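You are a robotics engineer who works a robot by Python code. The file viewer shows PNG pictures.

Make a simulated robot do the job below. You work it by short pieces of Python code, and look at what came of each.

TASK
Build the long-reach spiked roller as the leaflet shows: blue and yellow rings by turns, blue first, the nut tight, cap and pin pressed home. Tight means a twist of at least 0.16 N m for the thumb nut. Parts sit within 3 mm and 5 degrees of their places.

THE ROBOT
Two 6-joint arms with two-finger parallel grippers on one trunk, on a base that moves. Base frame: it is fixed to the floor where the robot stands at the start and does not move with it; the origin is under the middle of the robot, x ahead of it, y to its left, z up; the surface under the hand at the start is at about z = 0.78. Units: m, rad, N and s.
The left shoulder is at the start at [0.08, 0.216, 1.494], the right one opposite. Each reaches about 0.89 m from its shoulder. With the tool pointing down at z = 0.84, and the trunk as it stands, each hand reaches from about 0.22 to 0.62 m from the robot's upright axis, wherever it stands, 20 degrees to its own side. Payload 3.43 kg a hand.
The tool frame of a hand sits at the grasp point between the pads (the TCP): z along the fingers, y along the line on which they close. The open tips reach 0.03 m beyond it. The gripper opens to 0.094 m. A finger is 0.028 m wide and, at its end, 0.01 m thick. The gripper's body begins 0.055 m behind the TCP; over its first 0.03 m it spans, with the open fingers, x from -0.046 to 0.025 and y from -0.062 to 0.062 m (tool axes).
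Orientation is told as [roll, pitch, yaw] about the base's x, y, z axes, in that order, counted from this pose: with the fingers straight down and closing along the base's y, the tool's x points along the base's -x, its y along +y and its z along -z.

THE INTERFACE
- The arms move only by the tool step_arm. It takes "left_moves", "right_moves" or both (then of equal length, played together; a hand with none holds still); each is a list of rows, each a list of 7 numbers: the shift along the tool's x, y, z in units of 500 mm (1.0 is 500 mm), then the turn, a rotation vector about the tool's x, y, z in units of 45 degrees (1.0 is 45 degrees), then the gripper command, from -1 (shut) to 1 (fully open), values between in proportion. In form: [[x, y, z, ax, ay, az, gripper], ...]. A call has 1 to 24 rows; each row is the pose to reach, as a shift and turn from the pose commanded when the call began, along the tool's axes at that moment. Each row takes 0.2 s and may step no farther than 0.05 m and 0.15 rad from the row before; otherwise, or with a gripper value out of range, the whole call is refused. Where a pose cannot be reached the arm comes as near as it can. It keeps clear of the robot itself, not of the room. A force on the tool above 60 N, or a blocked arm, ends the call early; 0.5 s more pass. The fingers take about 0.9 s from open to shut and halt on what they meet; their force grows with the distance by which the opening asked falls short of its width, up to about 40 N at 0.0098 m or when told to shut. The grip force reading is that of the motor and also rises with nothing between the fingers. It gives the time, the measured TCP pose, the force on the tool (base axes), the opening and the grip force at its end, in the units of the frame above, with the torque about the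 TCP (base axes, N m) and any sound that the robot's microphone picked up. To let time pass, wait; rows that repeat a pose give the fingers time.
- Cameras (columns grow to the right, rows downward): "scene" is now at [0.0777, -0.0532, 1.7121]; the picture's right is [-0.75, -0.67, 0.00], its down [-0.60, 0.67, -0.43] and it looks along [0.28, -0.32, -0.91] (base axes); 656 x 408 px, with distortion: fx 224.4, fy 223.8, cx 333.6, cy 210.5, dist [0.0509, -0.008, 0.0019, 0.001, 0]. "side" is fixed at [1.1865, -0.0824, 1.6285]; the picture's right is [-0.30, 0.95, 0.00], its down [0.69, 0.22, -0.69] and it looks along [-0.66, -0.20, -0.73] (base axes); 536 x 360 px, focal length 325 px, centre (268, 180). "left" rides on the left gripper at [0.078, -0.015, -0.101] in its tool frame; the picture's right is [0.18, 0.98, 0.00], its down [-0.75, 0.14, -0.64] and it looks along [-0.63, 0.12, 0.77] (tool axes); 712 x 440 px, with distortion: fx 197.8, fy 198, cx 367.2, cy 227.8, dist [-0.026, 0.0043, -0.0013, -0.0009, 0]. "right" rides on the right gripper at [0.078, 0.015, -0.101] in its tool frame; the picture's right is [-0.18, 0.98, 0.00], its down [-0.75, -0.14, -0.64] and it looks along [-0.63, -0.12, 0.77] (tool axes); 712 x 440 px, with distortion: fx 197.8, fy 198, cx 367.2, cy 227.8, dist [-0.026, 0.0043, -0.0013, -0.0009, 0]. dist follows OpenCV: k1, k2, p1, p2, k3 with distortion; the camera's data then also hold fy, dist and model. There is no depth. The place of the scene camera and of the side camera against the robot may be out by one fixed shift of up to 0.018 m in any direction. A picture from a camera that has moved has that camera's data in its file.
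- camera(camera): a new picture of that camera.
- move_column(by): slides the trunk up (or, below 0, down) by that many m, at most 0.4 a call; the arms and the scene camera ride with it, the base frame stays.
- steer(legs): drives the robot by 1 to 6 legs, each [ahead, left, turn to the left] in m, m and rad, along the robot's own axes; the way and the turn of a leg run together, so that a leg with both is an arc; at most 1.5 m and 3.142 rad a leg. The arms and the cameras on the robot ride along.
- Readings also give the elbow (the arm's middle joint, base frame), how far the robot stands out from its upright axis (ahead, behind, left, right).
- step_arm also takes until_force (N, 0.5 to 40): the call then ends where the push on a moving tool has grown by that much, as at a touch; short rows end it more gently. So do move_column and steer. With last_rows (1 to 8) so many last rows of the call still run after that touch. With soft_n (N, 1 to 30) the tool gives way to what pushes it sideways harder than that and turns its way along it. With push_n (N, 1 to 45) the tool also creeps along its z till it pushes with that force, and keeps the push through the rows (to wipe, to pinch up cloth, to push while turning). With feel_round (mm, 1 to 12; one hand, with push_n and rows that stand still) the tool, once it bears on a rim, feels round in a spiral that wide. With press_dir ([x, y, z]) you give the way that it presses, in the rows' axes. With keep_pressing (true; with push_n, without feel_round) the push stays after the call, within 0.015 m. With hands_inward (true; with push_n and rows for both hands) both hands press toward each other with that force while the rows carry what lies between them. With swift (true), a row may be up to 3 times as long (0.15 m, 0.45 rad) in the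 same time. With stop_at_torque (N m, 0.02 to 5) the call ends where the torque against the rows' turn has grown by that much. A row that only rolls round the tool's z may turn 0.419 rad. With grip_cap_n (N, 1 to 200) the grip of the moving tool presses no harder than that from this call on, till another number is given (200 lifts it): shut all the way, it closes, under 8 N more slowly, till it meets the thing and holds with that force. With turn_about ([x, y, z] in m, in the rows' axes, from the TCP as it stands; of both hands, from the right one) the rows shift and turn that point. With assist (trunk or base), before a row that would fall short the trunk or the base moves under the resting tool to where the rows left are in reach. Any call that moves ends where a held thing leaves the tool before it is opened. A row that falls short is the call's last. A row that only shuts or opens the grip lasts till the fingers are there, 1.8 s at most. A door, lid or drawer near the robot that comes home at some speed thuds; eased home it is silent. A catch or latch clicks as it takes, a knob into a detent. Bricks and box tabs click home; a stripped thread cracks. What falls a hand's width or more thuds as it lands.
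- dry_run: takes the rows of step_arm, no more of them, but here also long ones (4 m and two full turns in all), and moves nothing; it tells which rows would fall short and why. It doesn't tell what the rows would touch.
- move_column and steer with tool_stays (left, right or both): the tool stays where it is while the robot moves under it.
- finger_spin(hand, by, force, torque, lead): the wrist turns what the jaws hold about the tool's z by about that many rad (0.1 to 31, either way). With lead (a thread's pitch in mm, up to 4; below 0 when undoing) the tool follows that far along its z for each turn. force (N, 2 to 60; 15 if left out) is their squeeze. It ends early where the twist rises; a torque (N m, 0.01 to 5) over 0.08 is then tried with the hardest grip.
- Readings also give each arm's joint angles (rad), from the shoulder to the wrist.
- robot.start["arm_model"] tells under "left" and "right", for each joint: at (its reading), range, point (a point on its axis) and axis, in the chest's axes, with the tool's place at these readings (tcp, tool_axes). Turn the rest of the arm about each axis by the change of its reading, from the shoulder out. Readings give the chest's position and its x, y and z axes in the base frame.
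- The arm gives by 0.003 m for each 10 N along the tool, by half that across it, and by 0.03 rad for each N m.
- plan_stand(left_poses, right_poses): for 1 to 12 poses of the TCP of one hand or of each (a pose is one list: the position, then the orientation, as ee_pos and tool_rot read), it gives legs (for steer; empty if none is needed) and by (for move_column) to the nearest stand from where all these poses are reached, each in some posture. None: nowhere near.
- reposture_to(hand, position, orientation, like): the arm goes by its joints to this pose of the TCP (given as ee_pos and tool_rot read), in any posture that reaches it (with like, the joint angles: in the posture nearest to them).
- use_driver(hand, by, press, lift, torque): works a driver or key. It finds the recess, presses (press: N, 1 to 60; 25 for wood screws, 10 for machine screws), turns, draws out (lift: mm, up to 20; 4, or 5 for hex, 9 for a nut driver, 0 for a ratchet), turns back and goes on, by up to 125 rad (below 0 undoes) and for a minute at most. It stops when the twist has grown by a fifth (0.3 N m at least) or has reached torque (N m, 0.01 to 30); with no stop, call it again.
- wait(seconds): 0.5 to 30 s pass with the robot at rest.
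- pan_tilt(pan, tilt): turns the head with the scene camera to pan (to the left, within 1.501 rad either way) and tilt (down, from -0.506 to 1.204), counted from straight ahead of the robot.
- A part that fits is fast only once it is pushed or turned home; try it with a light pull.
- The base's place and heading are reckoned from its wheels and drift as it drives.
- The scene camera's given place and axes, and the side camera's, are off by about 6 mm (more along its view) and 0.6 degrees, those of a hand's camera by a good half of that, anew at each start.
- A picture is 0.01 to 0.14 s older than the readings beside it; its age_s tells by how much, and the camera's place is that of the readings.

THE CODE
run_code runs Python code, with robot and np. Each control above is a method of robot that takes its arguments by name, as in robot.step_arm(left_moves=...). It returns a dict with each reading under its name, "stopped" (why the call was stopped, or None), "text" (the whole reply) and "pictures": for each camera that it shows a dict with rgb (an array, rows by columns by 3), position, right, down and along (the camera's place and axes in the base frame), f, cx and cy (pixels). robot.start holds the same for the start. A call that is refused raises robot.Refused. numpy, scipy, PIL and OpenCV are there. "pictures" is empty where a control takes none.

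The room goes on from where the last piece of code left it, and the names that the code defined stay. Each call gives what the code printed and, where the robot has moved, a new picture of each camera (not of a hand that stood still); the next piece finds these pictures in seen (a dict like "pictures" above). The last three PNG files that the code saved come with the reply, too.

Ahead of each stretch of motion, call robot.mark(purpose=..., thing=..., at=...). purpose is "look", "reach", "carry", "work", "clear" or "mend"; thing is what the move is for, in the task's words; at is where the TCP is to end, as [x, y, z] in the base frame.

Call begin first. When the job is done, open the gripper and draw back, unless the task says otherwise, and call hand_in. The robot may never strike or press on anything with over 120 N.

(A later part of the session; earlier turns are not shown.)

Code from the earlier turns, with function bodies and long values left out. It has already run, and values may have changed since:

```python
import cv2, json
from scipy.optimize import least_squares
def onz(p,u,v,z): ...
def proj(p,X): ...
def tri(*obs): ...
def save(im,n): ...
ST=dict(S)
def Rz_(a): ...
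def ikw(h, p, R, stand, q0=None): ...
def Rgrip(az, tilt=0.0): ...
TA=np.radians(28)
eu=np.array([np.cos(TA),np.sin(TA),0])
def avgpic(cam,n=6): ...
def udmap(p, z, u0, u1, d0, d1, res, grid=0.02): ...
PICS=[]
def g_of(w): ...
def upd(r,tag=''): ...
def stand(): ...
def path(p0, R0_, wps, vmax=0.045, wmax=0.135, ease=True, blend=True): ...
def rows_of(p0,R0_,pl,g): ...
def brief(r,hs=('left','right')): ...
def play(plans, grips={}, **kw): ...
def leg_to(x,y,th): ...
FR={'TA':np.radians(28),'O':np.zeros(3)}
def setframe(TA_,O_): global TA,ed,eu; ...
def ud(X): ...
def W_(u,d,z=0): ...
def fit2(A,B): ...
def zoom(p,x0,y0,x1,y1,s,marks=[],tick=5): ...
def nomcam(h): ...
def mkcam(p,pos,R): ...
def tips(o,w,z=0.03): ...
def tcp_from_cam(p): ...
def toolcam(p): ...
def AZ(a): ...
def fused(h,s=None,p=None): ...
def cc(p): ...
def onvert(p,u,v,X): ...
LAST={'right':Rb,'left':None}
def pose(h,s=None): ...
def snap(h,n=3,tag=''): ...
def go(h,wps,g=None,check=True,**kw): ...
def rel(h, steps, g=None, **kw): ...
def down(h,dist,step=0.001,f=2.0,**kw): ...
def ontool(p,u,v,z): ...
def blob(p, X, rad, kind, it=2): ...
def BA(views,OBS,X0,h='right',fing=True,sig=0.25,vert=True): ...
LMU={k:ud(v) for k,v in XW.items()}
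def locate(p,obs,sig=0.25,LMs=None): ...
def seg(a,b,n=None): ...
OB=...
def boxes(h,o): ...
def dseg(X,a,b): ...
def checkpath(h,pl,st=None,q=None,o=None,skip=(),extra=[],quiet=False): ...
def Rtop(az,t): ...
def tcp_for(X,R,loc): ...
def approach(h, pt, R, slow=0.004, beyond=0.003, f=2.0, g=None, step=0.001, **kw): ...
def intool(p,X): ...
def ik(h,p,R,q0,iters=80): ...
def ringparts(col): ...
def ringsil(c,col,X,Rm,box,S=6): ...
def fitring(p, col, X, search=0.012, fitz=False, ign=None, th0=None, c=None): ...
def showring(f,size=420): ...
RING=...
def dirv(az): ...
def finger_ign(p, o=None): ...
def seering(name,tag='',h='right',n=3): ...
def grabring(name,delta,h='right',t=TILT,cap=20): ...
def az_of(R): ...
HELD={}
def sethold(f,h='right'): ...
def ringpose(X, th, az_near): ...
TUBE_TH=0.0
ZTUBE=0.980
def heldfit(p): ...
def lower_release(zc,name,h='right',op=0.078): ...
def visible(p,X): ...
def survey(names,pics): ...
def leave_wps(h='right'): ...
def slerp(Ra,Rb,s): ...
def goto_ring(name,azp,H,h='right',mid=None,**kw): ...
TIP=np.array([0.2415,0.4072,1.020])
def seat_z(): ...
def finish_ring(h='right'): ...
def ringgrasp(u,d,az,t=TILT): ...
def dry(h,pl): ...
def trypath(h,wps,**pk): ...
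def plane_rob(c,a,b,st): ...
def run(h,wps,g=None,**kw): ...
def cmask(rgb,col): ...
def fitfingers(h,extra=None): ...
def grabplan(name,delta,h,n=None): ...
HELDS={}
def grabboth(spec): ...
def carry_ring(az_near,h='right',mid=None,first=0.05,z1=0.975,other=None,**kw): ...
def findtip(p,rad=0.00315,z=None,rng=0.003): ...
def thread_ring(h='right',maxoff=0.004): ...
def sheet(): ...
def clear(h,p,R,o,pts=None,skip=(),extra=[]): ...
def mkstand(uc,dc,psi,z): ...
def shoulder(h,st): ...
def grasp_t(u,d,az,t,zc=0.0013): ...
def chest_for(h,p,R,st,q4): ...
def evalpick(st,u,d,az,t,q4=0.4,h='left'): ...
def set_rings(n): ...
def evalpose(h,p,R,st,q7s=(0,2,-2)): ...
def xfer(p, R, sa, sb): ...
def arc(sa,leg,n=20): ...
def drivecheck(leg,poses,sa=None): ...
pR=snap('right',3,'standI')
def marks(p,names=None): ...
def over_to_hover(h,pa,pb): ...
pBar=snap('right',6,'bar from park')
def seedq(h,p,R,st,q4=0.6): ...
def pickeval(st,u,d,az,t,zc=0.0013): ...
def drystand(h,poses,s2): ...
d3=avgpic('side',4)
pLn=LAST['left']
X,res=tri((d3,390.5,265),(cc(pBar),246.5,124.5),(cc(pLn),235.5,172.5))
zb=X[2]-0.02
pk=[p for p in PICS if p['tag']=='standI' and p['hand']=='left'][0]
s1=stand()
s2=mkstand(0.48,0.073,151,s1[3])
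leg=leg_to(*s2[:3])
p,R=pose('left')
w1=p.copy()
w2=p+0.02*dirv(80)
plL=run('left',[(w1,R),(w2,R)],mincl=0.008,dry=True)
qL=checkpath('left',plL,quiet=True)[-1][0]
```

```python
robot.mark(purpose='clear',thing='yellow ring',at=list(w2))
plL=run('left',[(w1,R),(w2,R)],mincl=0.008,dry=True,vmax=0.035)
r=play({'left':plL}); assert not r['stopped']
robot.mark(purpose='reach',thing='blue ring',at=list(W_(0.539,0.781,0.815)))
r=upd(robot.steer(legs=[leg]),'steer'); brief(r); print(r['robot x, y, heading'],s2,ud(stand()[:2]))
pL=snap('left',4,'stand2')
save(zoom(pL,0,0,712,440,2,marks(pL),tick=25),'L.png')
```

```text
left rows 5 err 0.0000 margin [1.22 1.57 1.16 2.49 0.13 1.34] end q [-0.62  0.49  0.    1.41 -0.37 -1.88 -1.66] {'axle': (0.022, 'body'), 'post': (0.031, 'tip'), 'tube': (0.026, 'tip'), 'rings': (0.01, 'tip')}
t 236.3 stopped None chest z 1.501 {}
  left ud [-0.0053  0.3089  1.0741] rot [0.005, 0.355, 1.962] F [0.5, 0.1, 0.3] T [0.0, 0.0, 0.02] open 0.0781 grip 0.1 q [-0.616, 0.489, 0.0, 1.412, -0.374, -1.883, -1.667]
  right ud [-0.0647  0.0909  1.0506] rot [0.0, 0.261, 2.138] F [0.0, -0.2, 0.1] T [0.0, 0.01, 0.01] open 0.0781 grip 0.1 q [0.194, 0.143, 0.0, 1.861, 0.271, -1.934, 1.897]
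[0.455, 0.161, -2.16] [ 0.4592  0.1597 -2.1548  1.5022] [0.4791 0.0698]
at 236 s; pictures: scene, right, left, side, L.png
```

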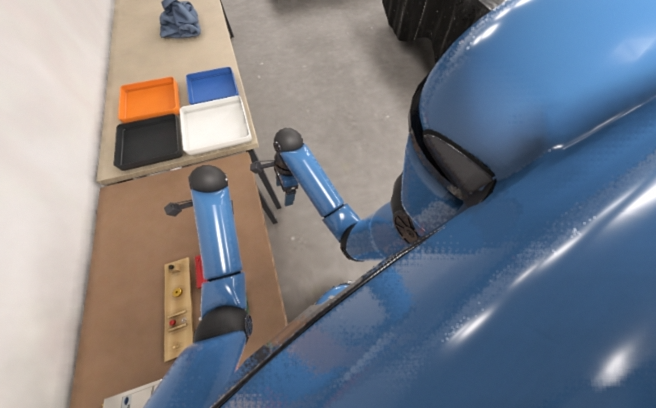

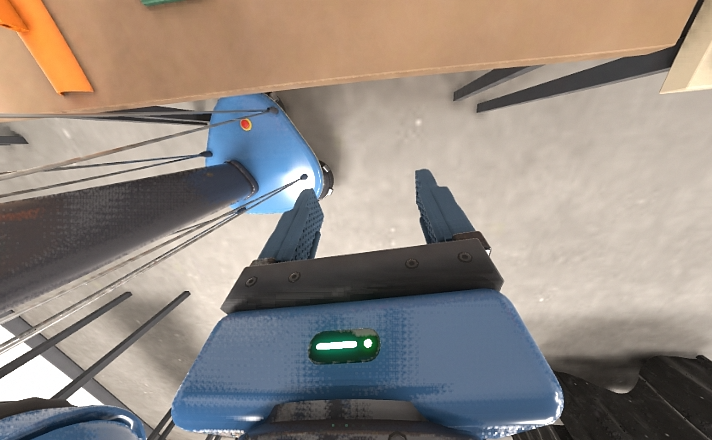

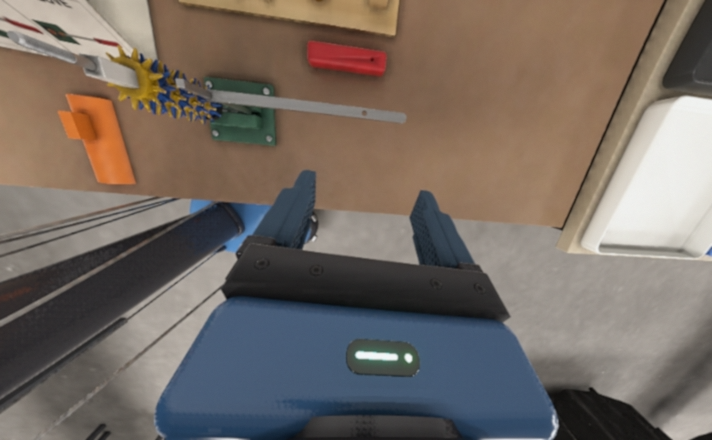

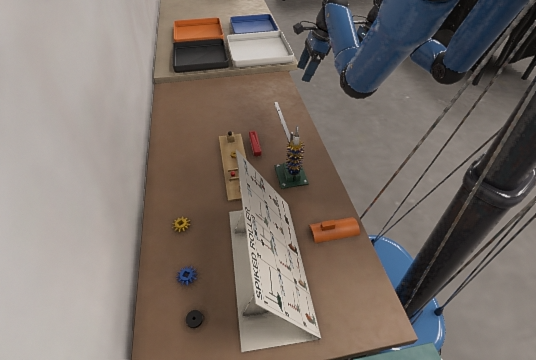

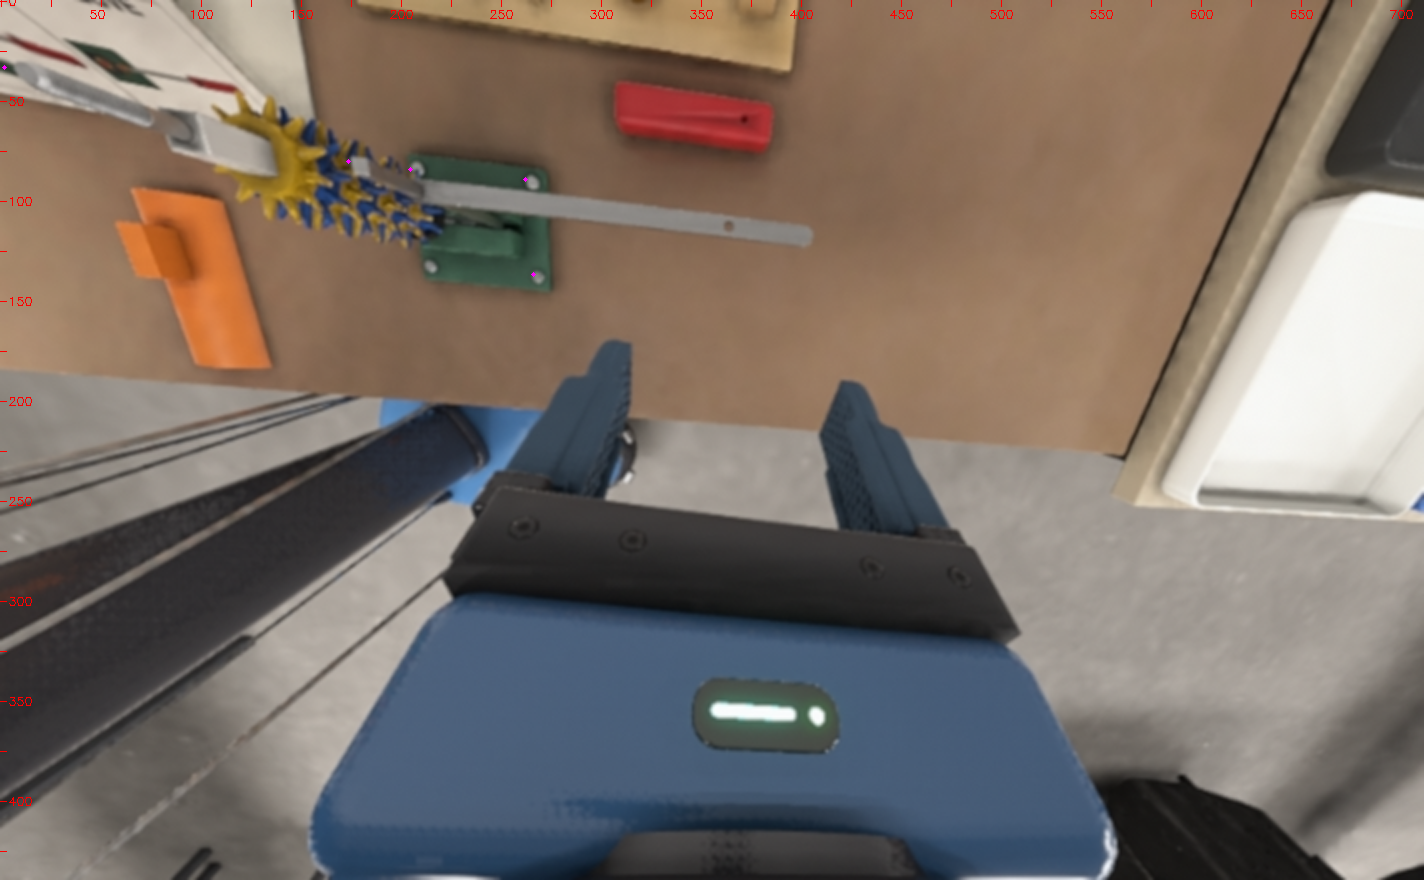

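```python
c=cc(pL)
save(np.vstack([zoom(pL,0,20,200,100,7,marks(pL)),zoom(pL,200,65,400,150,7,marks(pL))]),'L.png')
save(np.hstack([zoom(pBar,375,165,425,225,10),zoom(pBar,405,70,465,170,6)]),'bar.png')
save(zoom(pR,125,0,235,60,10),'bar2.png')
```

```text
at 236 s; pictures: L.png, bar.png, bar2.png
```

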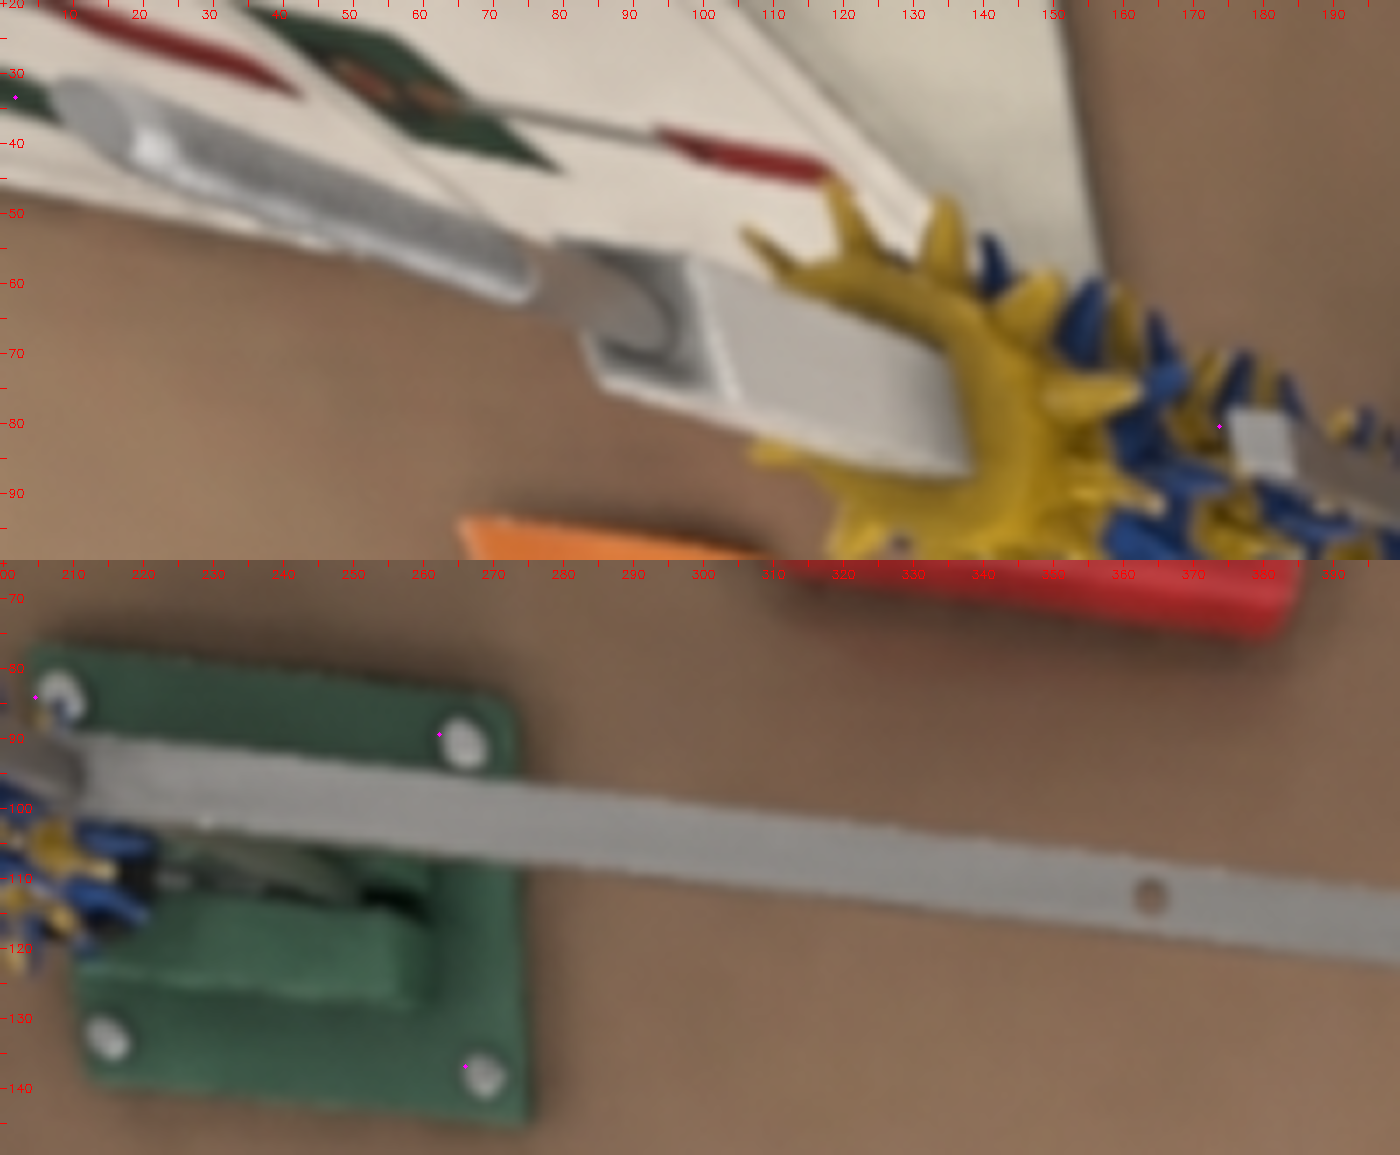

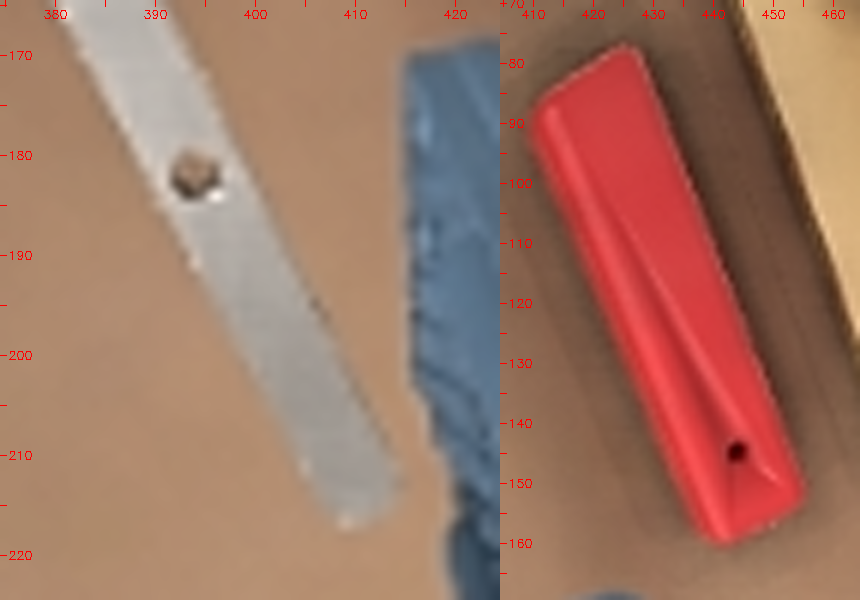

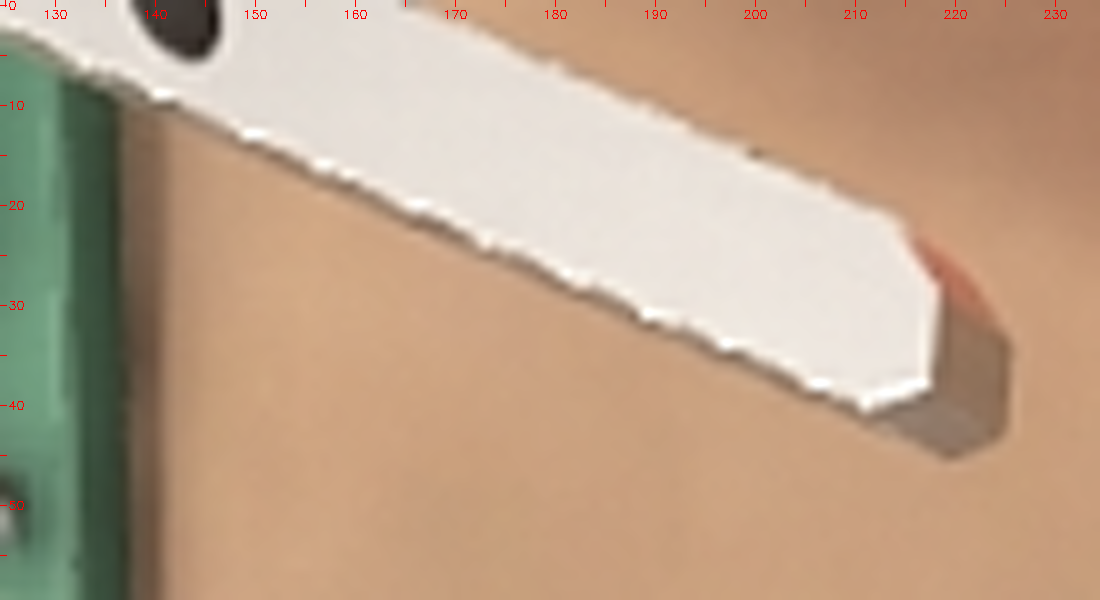

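```python
X,res=tri((cc(pR),217.8,33.2),(cc(pBar),411.8,215.3)); print('bar end top',ud(X),res); zbar=X[2]
Xh=onz(cc(pBar),394,182,zbar); print('hole',ud(Xh), proj(cc(pR),Xh))
LMU['hole']=ud(Xh); LMU['barend']=ud(X); LMU['s4']=np.array([0.2617,0.3692,0.7903]); LMU['tip']=np.array([0.2415,0.4073,1.020])
def register(p,obs,sig=0.4,apply=True,sa=0.01):
    c=cc(p); TA0,O0=FR['TA'],FR['O'].copy(); piv=W_(0.24,0.41)
    def f(x):
        Q=Rz_(x[2]); return np.r_[np.concatenate([(proj(c,piv+Q@(W_(*LMU[n])-piv)+[x[0],x[1],x[3]])[0]-np.array(uv))/sig for n,uv in obs]),x[2]/sa,x[3]/0.001]
    s=least_squares(f,np.zeros(4),x_scale=1e-3); x=s.x
    print('shift u,d',(ud(FR['O']+[x[0],x[1],0])[:2]*1000).round(1),'turn %.4f'%x[2],'dz %.4f'%x[3],'res px',(s.fun[:-2]*sig).round(1))
    if apply: setframe(TA0+x[2],piv+Rz_(x[2])@(O0-piv)+[x[0],x[1],0])
register(pL,[('s1',(265.8,90.6)),('s2',(268.7,138.2)),('s3',(208,84)),('s4',(215,133)),('post',(179.8,82.8)),('tip',(13,36.3)),('hole',(364,112.5))])
print(ud(stand()[:2]),np.degrees(TA-stand()[2]),ud(shoulder('left',stand())))
```

```text
bar end top [-0.0571  0.4079  0.909 ] [array([-0. ,  0.1]), array([ 0., -0.])]
hole [-0.0024  0.4071  0.909 ] [[143.9378   1.5403]]
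shift u,d [-4.7 -0.4] turn -0.0116 dz -0.0013 res px [-0.2  0.1  0.  -0.3  0.2  0.8  0.1  0.2  0.1 -0.4 -0.1 -0.1  0.1  0.1]
[0.4799 0.0674] 150.52081141662305 [0.5167 0.2945 1.5012]
at 236 s; pictures: none, as the robot has not moved
```

```python
U=np.array([[u,0.915,z] for u in np.arange(0.1,0.9,0.02) for z in np.arange(0.8,1.3,0.02)]); OB['wall']=(U,0.0)
def slowtail(pl,h,extra): return pl+extra
u,d,th=RING['b3'][1:]; pg,Rg_=grasp_t(u,d,th-45,10); p,R=pose('left')
wp=[(W_(0.10,0.58,1.06),slerp(R,Rg_,0.3)),(W_(0.30,0.755,1.0),slerp(R,Rg_,0.68)),(pg+[0,0,0.13]-0.05*eu,slerp(R,Rg_,0.96)),(pg+[0,0,0.075],Rg_)]
pl=run('left',wp,mincl=0.02,dry=True,vmax=0.045)
pl+=[(pg+[0,0,H],Rg_) for H in (0.064,0.055,0.05)]
o=checkpath('left',pl); print(dry('left',pl))
print(evalpick(stand(),u,d,th-45,10,0.45))
```

```text
left rows 20 err 0.0000 margin [0.84 1.56 0.86 2.49 0.12 1.33] end q [ 1.02  0.47  0.    0.89 -0.17 -1.41 -1.23] {}
left rows 23 err 0.0000 dq 0.12 margin [0.84 1.56 0.69 2.49 0.12 1.33] end q [ 1.02  0.51  0.    0.73 -0.17 -1.3  -1.21] 
   near: {'leaflet': (0.039, 'forearm')}
every row is in reach
(0.024, 'forearm', 'chest 1.477 r 0.498 e 0.0000', [1.02, 0.61, 0.0, 0.44, -0.18, -1.12, -1.17])
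at 236 s; pictures: scene, side
```

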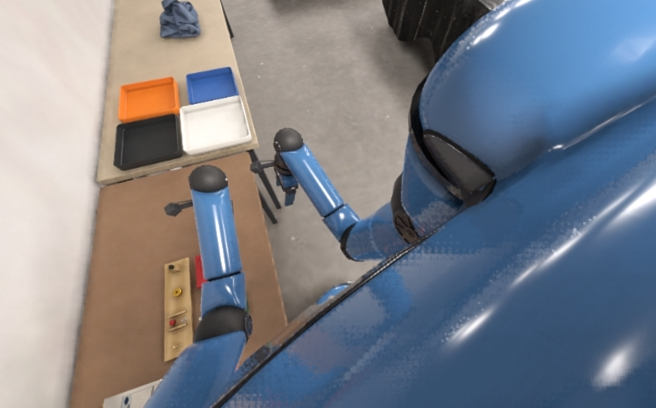

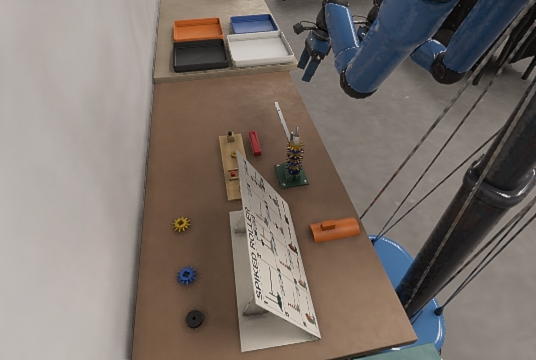

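```python
robot.mark(purpose='reach',thing='blue ring',at=list(pg))
r=play({'left':pl}); brief(r,['left'])
p=snap('left',4,'b3 hover'); f=fitring(p,'b',W_(u,d,0.787),ign=finger_ign(p)); U=ud(f['X']); print(U,f['th'],f['rms'])
d4=avgpic('side',4)
save(np.hstack([showring(f,500),cv2.resize(zoom(d4,150,100,330,320,4,tick=10),(409,500))]),'ring.png')
```

```text
t 241.3 stopped None chest z 1.5017 {}
  left ud [0.5356 0.783  0.8637] rot [0.002, 0.172, -2.393] F [-0.8, 0.4, 0.3] T [0.0, -0.01, -0.03] open 0.0781 grip 0.0 q [1.026, 0.513, 0.0, 0.726, -0.171, -1.293, -1.21]
  >> ["left joints allow a turn about the tool's z of: [1.745, -4.189]"]
[0.5374 0.7829 0.787 ] 29.82148112825911 0.09659922418438786
at 241 s; pictures: scene, left, side, ring.png
```

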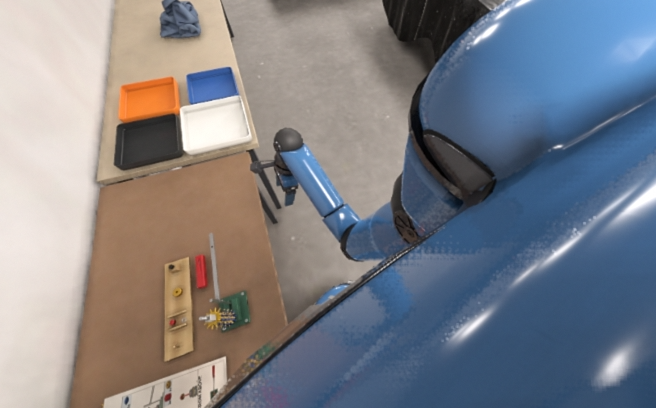

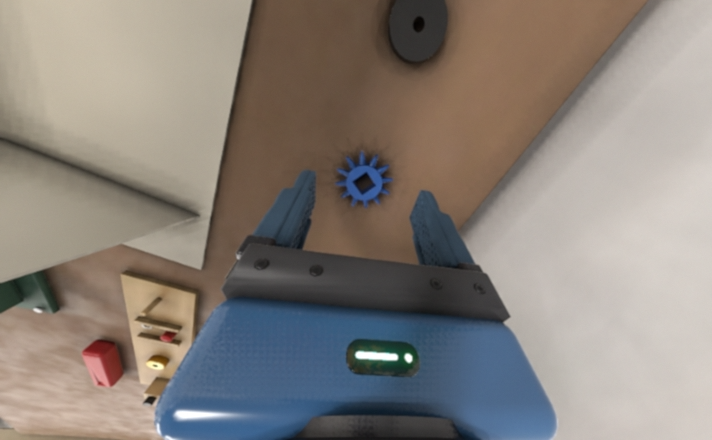

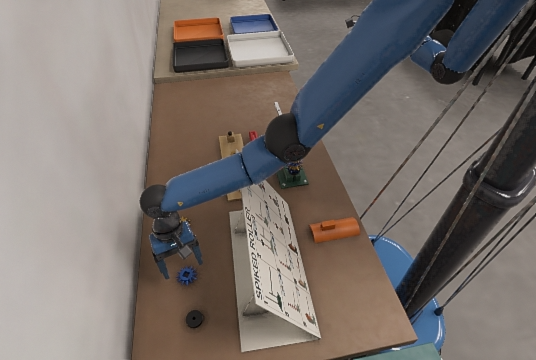

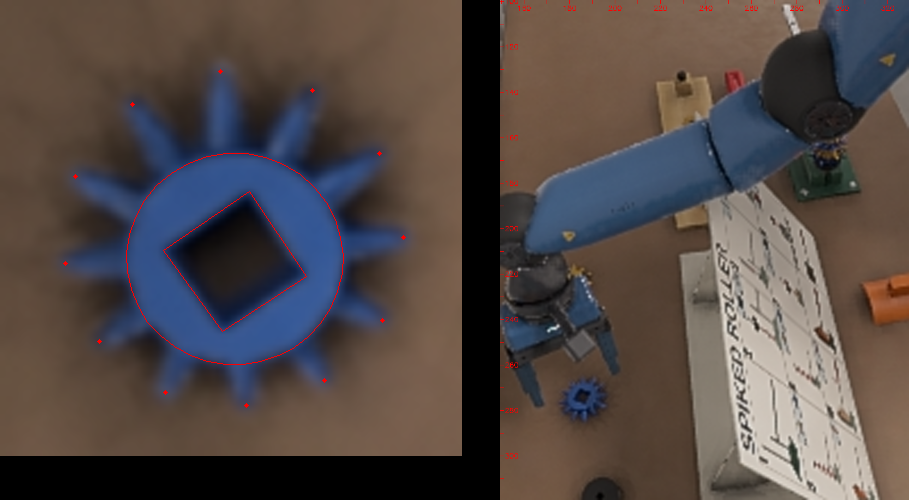

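```python
RING['b3']=('b',U[0],U[1],f['th'])
q,e,pts=ikw('left',*pose('left'),stand(),np.array(ST['left_joint angles'])); print([ud(x).round(3) for x in pts],ud(ST['left_elbow']))
# side camera lives in the start frame; place it by the leaflet's own corners
E=np.array([W_(u_,0.601+(u_-0.341)/0.42*0.014,1.0435) for u_ in (0.341,0.528,0.761)]); print(proj(d4,E))
ax=np.array([pts[5]+(pts[3]-pts[5])*s for s in np.linspace(0,1,9)])
save(zoom(d4,150,100,330,320,5,[(proj(d4,E),(255,0,0),3),(proj(d4,ax),(0,255,0),3)],tick=10),'gap.png')
c=cc(p); uv=blob(p,W_(0.6595,0.764,0.789),0.008,'dark'); print('k2',uv,ud(onz(c,*uv,0.789)))
```

```text
[array([0.517, 0.296, 1.604]), array([0.517, 0.297, 1.502]), array([0.515, 0.349, 1.407]), array([0.51 , 0.505, 1.203]), array([0.508, 0.589, 1.135]), array([0.501, 0.793, 1.066]), array([0.513, 0.79 , 0.997])] [0.5103 0.5036 1.2073]
[[232.1283 148.1549]
 [236.7177 200.4321]
 [245.158  296.5733]]
k2 [418.2676  23.8524] [0.6589 0.7678 0.789 ]
at 241 s; pictures: gap.png
```

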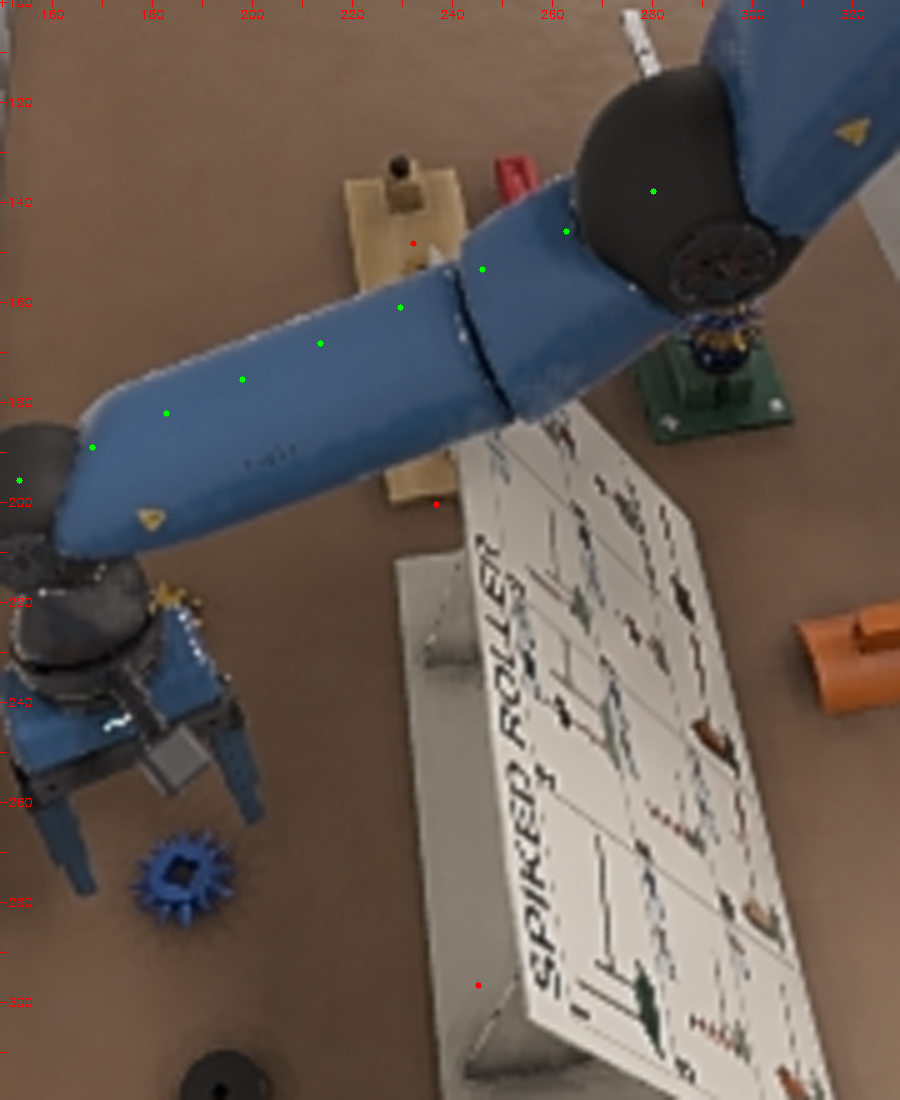

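```python
K2=np.array([0.6589,0.7678])
def lowpick(pg,Rg_,q4=0.46,h='left'):
    st=stand(); zc,r_=chest_for(h,pg,Rg_,st,q4); H=max(0,st[3]-zc); P_,R_=pose(h); n=max(2,int(np.ceil((P_[2]-pg[2]-H)/0.006)))
    pl=[]
    for i in range(n):
        s=min(1,(i+1)/max(1,n//2)); p=P_+(pg-P_)*s; p[2]=P_[2]+(pg[2]+H-P_[2])*(i+1)/n; pl.append((p,slerp(R_,Rg_,s)))
    r=play({h:pl},until_force=3); e=pose(h)[0]-pg-[0,0,H]; print('H %.4f'%H,r['stopped'],'err',(e*1000).round(1),r[h+'_joint angles']); return H
def sink(pg,h='left'):
    dz=pose(h)[0][2]-pg[2]; r=upd(robot.move_column(by=-float(dz),until_force=3),'col'); e=pose(h)[0]-pg
    print('sunk',r['stopped'],r['chest position'][2],'err',(e*1000).round(1),r[h+'_wrist_force']); return e
col,u,d,th=RING['b3']; pg,Rg_=grasp_t(u,d,th-45,10)
H=lowpick(pg,Rg_); f=seering('b3','low','left'); save(showring(f,500),'ring.png')
col,u,d,th=RING['b3']; pg2,_=grasp_t(u,d,th-45,10); print('xy error',(ud(FR['O']+pose('left')[0]-pg2)*1000).round(1))
```

```text
H 0.0243 None err [-1.2  1.  -1.5] [1.019, 0.614, 0.0, 0.438, -0.185, -1.11, -1.176]
b3 [0.5377 0.7834 0.787 ] 29.81 0.084 tcp [0.5323 0.7833 0.8362]
xy error [-0.9 -1.3 23. ]
at 243 s; pictures: scene, left, side, ring.png
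```

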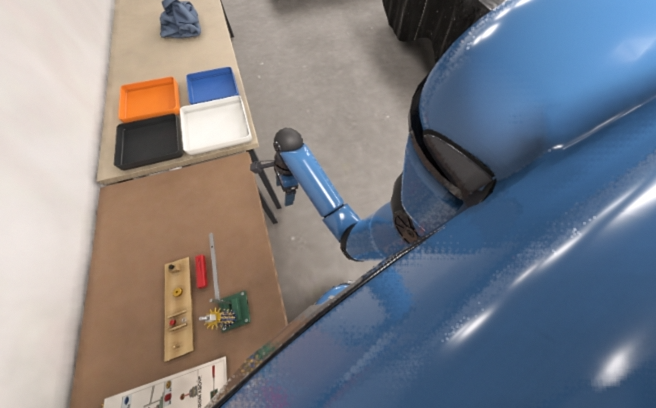

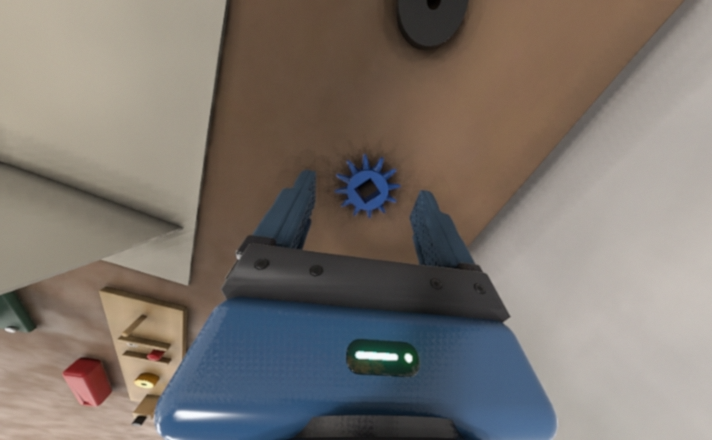

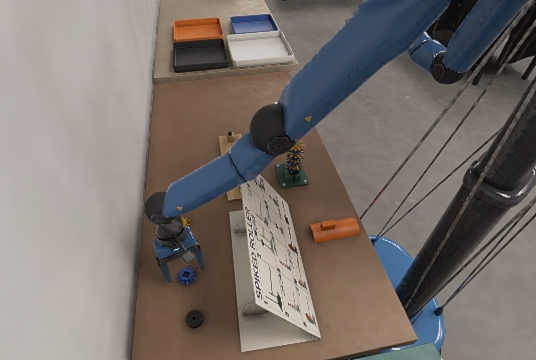

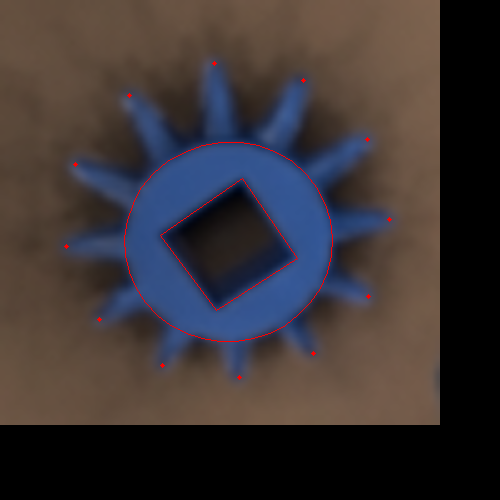

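```python
def closering(name,h='left',cap=20):
    col,u,d,th=RING[name]
    r=rel(h,[[0,0,0]],g=-1,grip_cap_n=cap); brief(r,[h])
    p=snap(h,3,name+' grip'); f=fitring(p,col,W_(u,d,0.787),search=0,ign=finger_ign(p),th0=th)
    print('gripped',ud(f['X']),round(f['th'],2),round(f['rms'],3),'in tool',intool(p,f['X']))
    sethold(f,h); HELDS[h]=dict(HELD); save(showring(f,500),'ring.png'); return f
e=sink(pg2)
if -0.0016<e[2]<0.0008: f=closering('b3')
```

```text
sunk None 1.4798 err [-1.5  1.4 -0.8] [0.2, 0.7, -0.2]
t 246.4 stopped None chest z 1.4798 {}
  left ud [0.5317 0.7828 0.8125] rot [-0.005, 0.178, -2.405] F [-0.2, 0.4, -0.2] T [0.0, 0.05, -0.02] open 0.0556 grip 18.8 q [1.018, 0.642, 0.0, 0.38, -0.188, -1.089, -1.168]
  >> ["left joints allow a turn about the tool's z of: [1.745, -4.189]"]
gripped [0.5379 0.7815 0.787 ] 29.73 0.082 in tool [0.0013 0.0001 0.0271]
at 246 s; pictures: scene, right, left, side, ring.png
```

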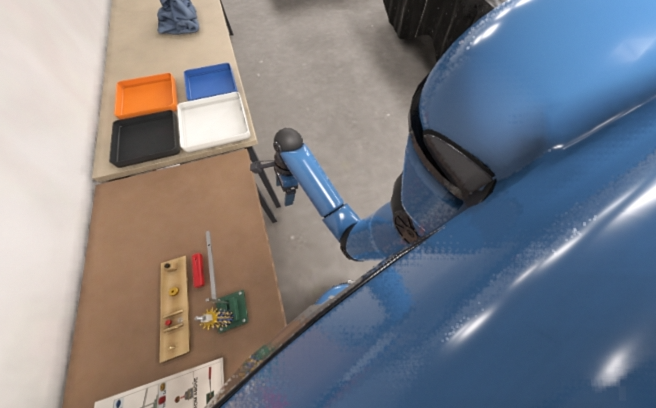

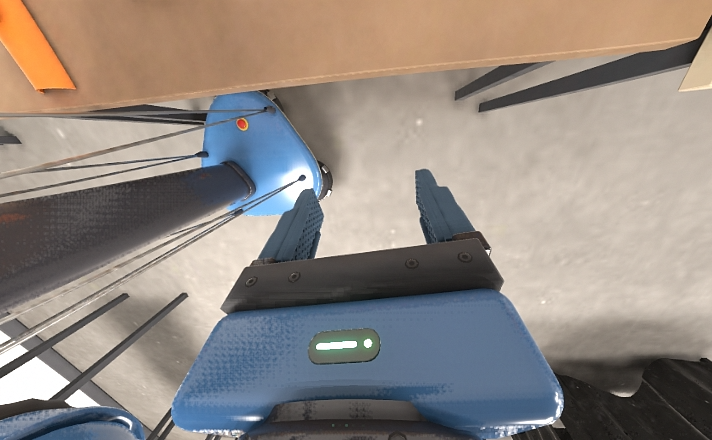

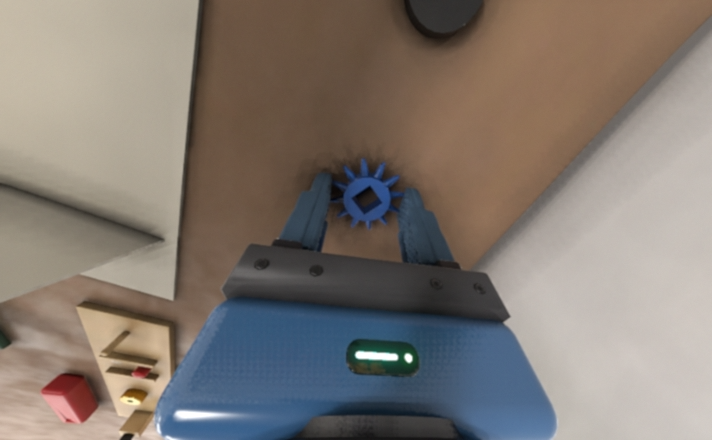

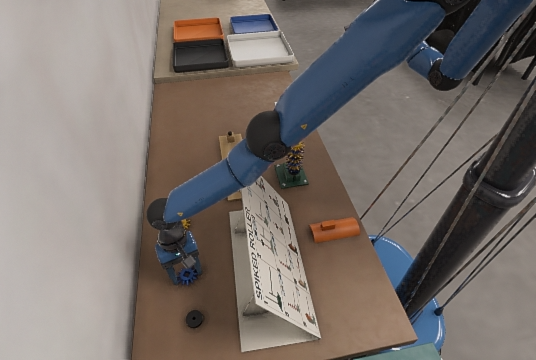

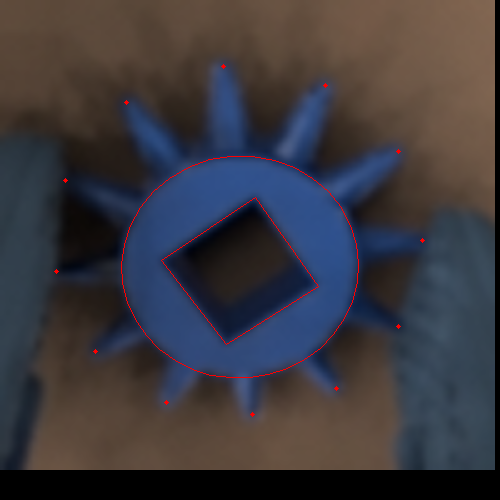

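```python
def plan_back(az,first,h='left',zt=0.017):
    HELD.update(HELDS[h])
    pa,Ra_=ringpose(W_(TIP[0],TIP[1],TIP[2]+zt),TUBE_TH,az); pb,_=ringpose(W_(TIP[0],TIP[1],ZTUBE+0.018),TUBE_TH,az)
    p,R=pose(h); pre=[(p+[0,0,z],R) for z in (0.005,0.014)]
    wp=[(p+[0,0,0.045],R)]+[(W_(*x),slerp(R,Ra_,s)) for x,s in first]+[(W_(0.215,0.585,1.05),slerp(R,Ra_,0.68)),(W_(0.238,0.455,1.066),slerp(R,Ra_,0.93)),(pa+[0,0,0.003],Ra_),(pa,Ra_)]
    run(h,wp,mincl=0.008,dry=True,o=0.056)
    pl=pre+path(*pre[-1],wp,vmax=0.043); checkpath(h,pl); t=dry(h,pl); print(t); assert 'every row' in t
    return pl,pa,pb
robot.mark(purpose='carry',thing='blue ring',at=list(W_(TIP[0],TIP[1],0.987)))
r=upd(robot.move_column(by=0.026),'col'); print(r['chest position'],r['trunk travel left (down, up)'],r['left_opening'])
pl,pa,pb=plan_back(135,[((0.48,0.78,0.94),0.15),((0.31,0.745,1.0),0.42)])
```

```text
[0.4579, 0.1612, 1.5044] [-0.837, 0.003] 0.0556
left rows 22 err 0.0000 margin [0.85 0.95 0.28 2.68 0.06 0.29] end q [-0.2  -0.2   0.    2.28 -0.09 -1.92 -2.71] {'axle': (0.018, 'tip')}
left rows 24 err 0.0000 dq 0.19 margin [0.85 0.95 0.28 2.68 0.06 0.29] end q [-0.2  -0.2   0.    2.28 -0.09 -1.92 -2.71] 
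   near: {'leaflet': (0.043, 'forearm'), 'axle': (0.021, 'tip')}
every row is in reach
at 247 s; pictures: scene, right, left, side
```

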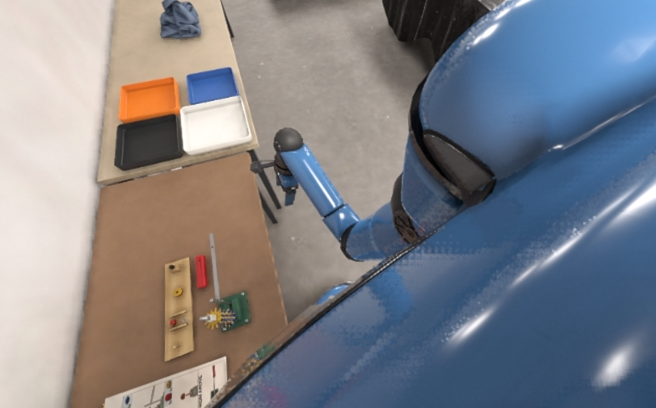

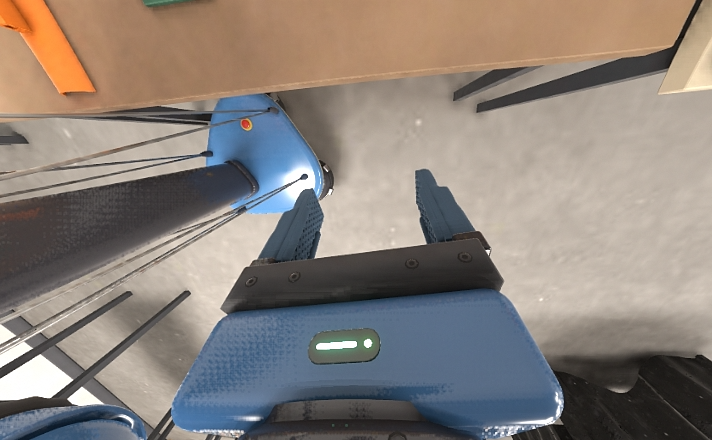

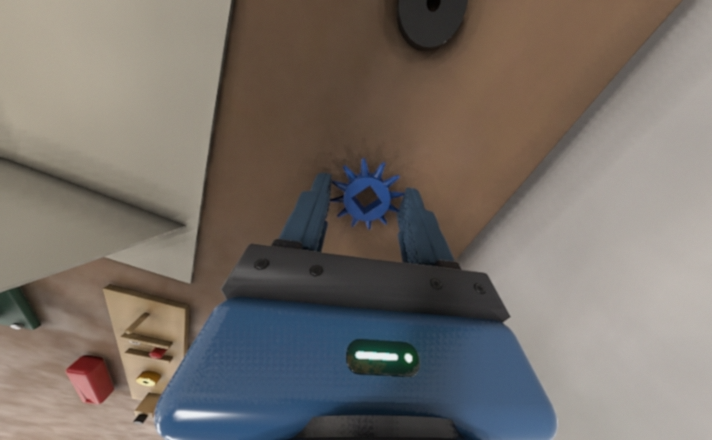

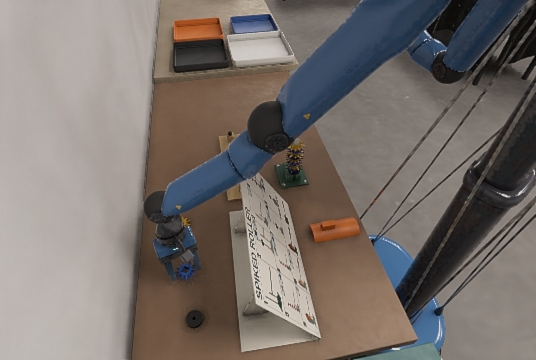

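```python
r=play({'left':pl}); brief(r,['left'])
p=snap('left',4,'over'); f=heldfit(p); X,s=findtip(p,rng=0.003)
print('tip',ud(X),s,'ring',ud(f['X']),f['th'],f['rms'],'shift in hand',((intool(p,f['X'])-HELD['c'])*1000).round(1))
save(zoom(p,330,150,405,235,9,[(proj(cc(p),X),(255,0,0),2)]+marks(p)),'over.png')
```

```text
t 252.7 stopped None chest z 1.5044 {}
  left ud [0.2479 0.401  1.0621] rot [-0.012, 0.182, 1.255] F [-1.2, -0.1, -0.5] T [0.0, 0.02, -0.02] open 0.0556 grip 18.7 q [-0.206, -0.211, 0.0, 2.29, -0.098, -1.918, -2.705]
  >> ["left joints allow a turn about the tool's z of: [0.175, -5.585]"]
tip [0.2413 0.4068 1.02  ] 0.44253616020098246 ring [0.2433 0.4052 1.0366] 0.17287751650446603 0.2060471599433115 shift in hand [-0.   0.1 -0. ]
at 253 s; pictures: scene, left, side, over.png
```

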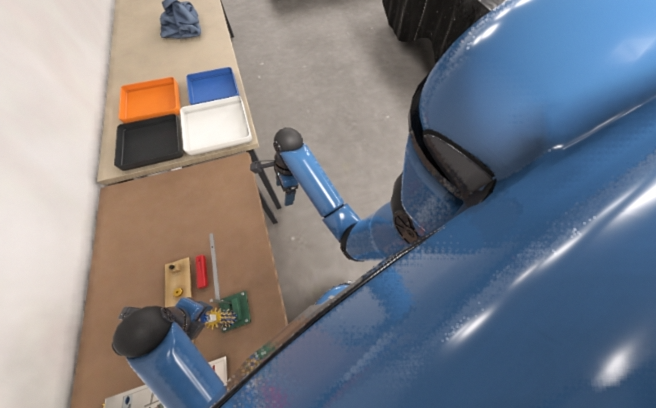

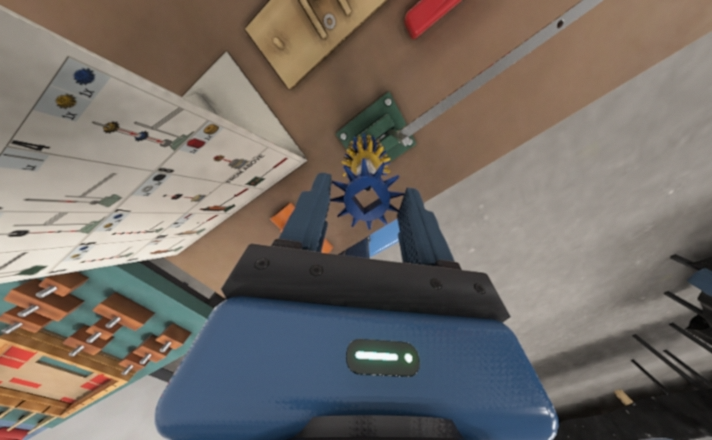

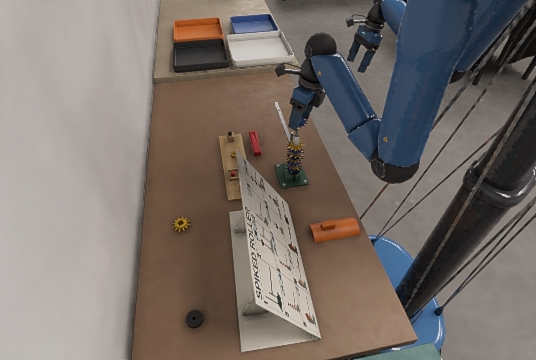

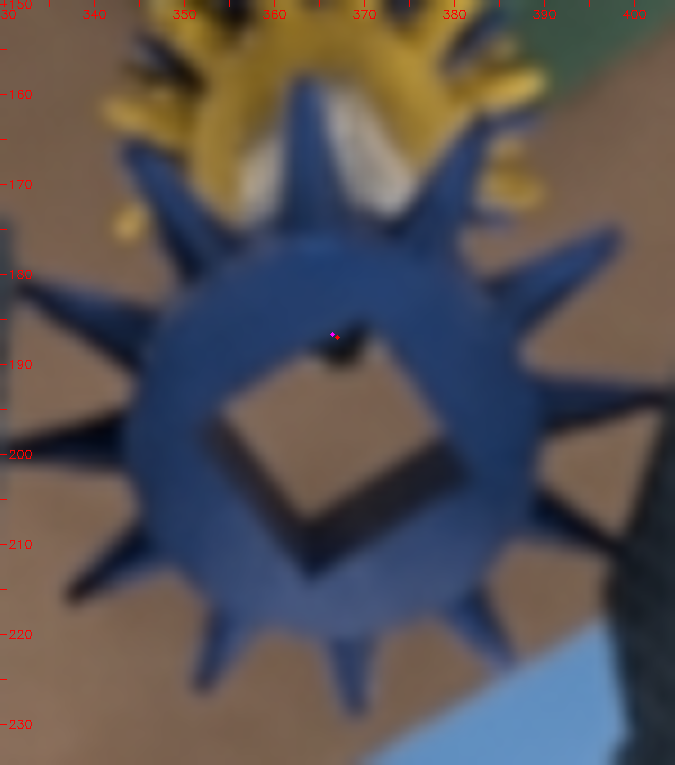

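```python
P_,R_=pose('left'); dv=pb-P_; print(dv)
r=rel('left',[dv*[min(1,s*3),min(1,s*3),s] for s in (0.12,0.35,0.65,0.88,1)]); assert np.linalg.norm(r['left_wrist_force'])<2.5
p=snap('left',4,'hover'); f=heldfit(p); X,s=findtip(p); print('tip',ud(X),s,'ring',ud(f['X']),f['th'])
save(zoom(p,330,160,405,245,9,[(proj(cc(p),X),(255,0,0),2)]+marks(p)),'over.png')
```

```text
[-0.0006 -0.0027 -0.0385]
tip [0.2414 0.4075 1.02  ] 0.3660318470249089 ring [0.2402 0.4085 0.9973] -0.07125800140638017
at 254 s; pictures: scene, left, side, over.png
```

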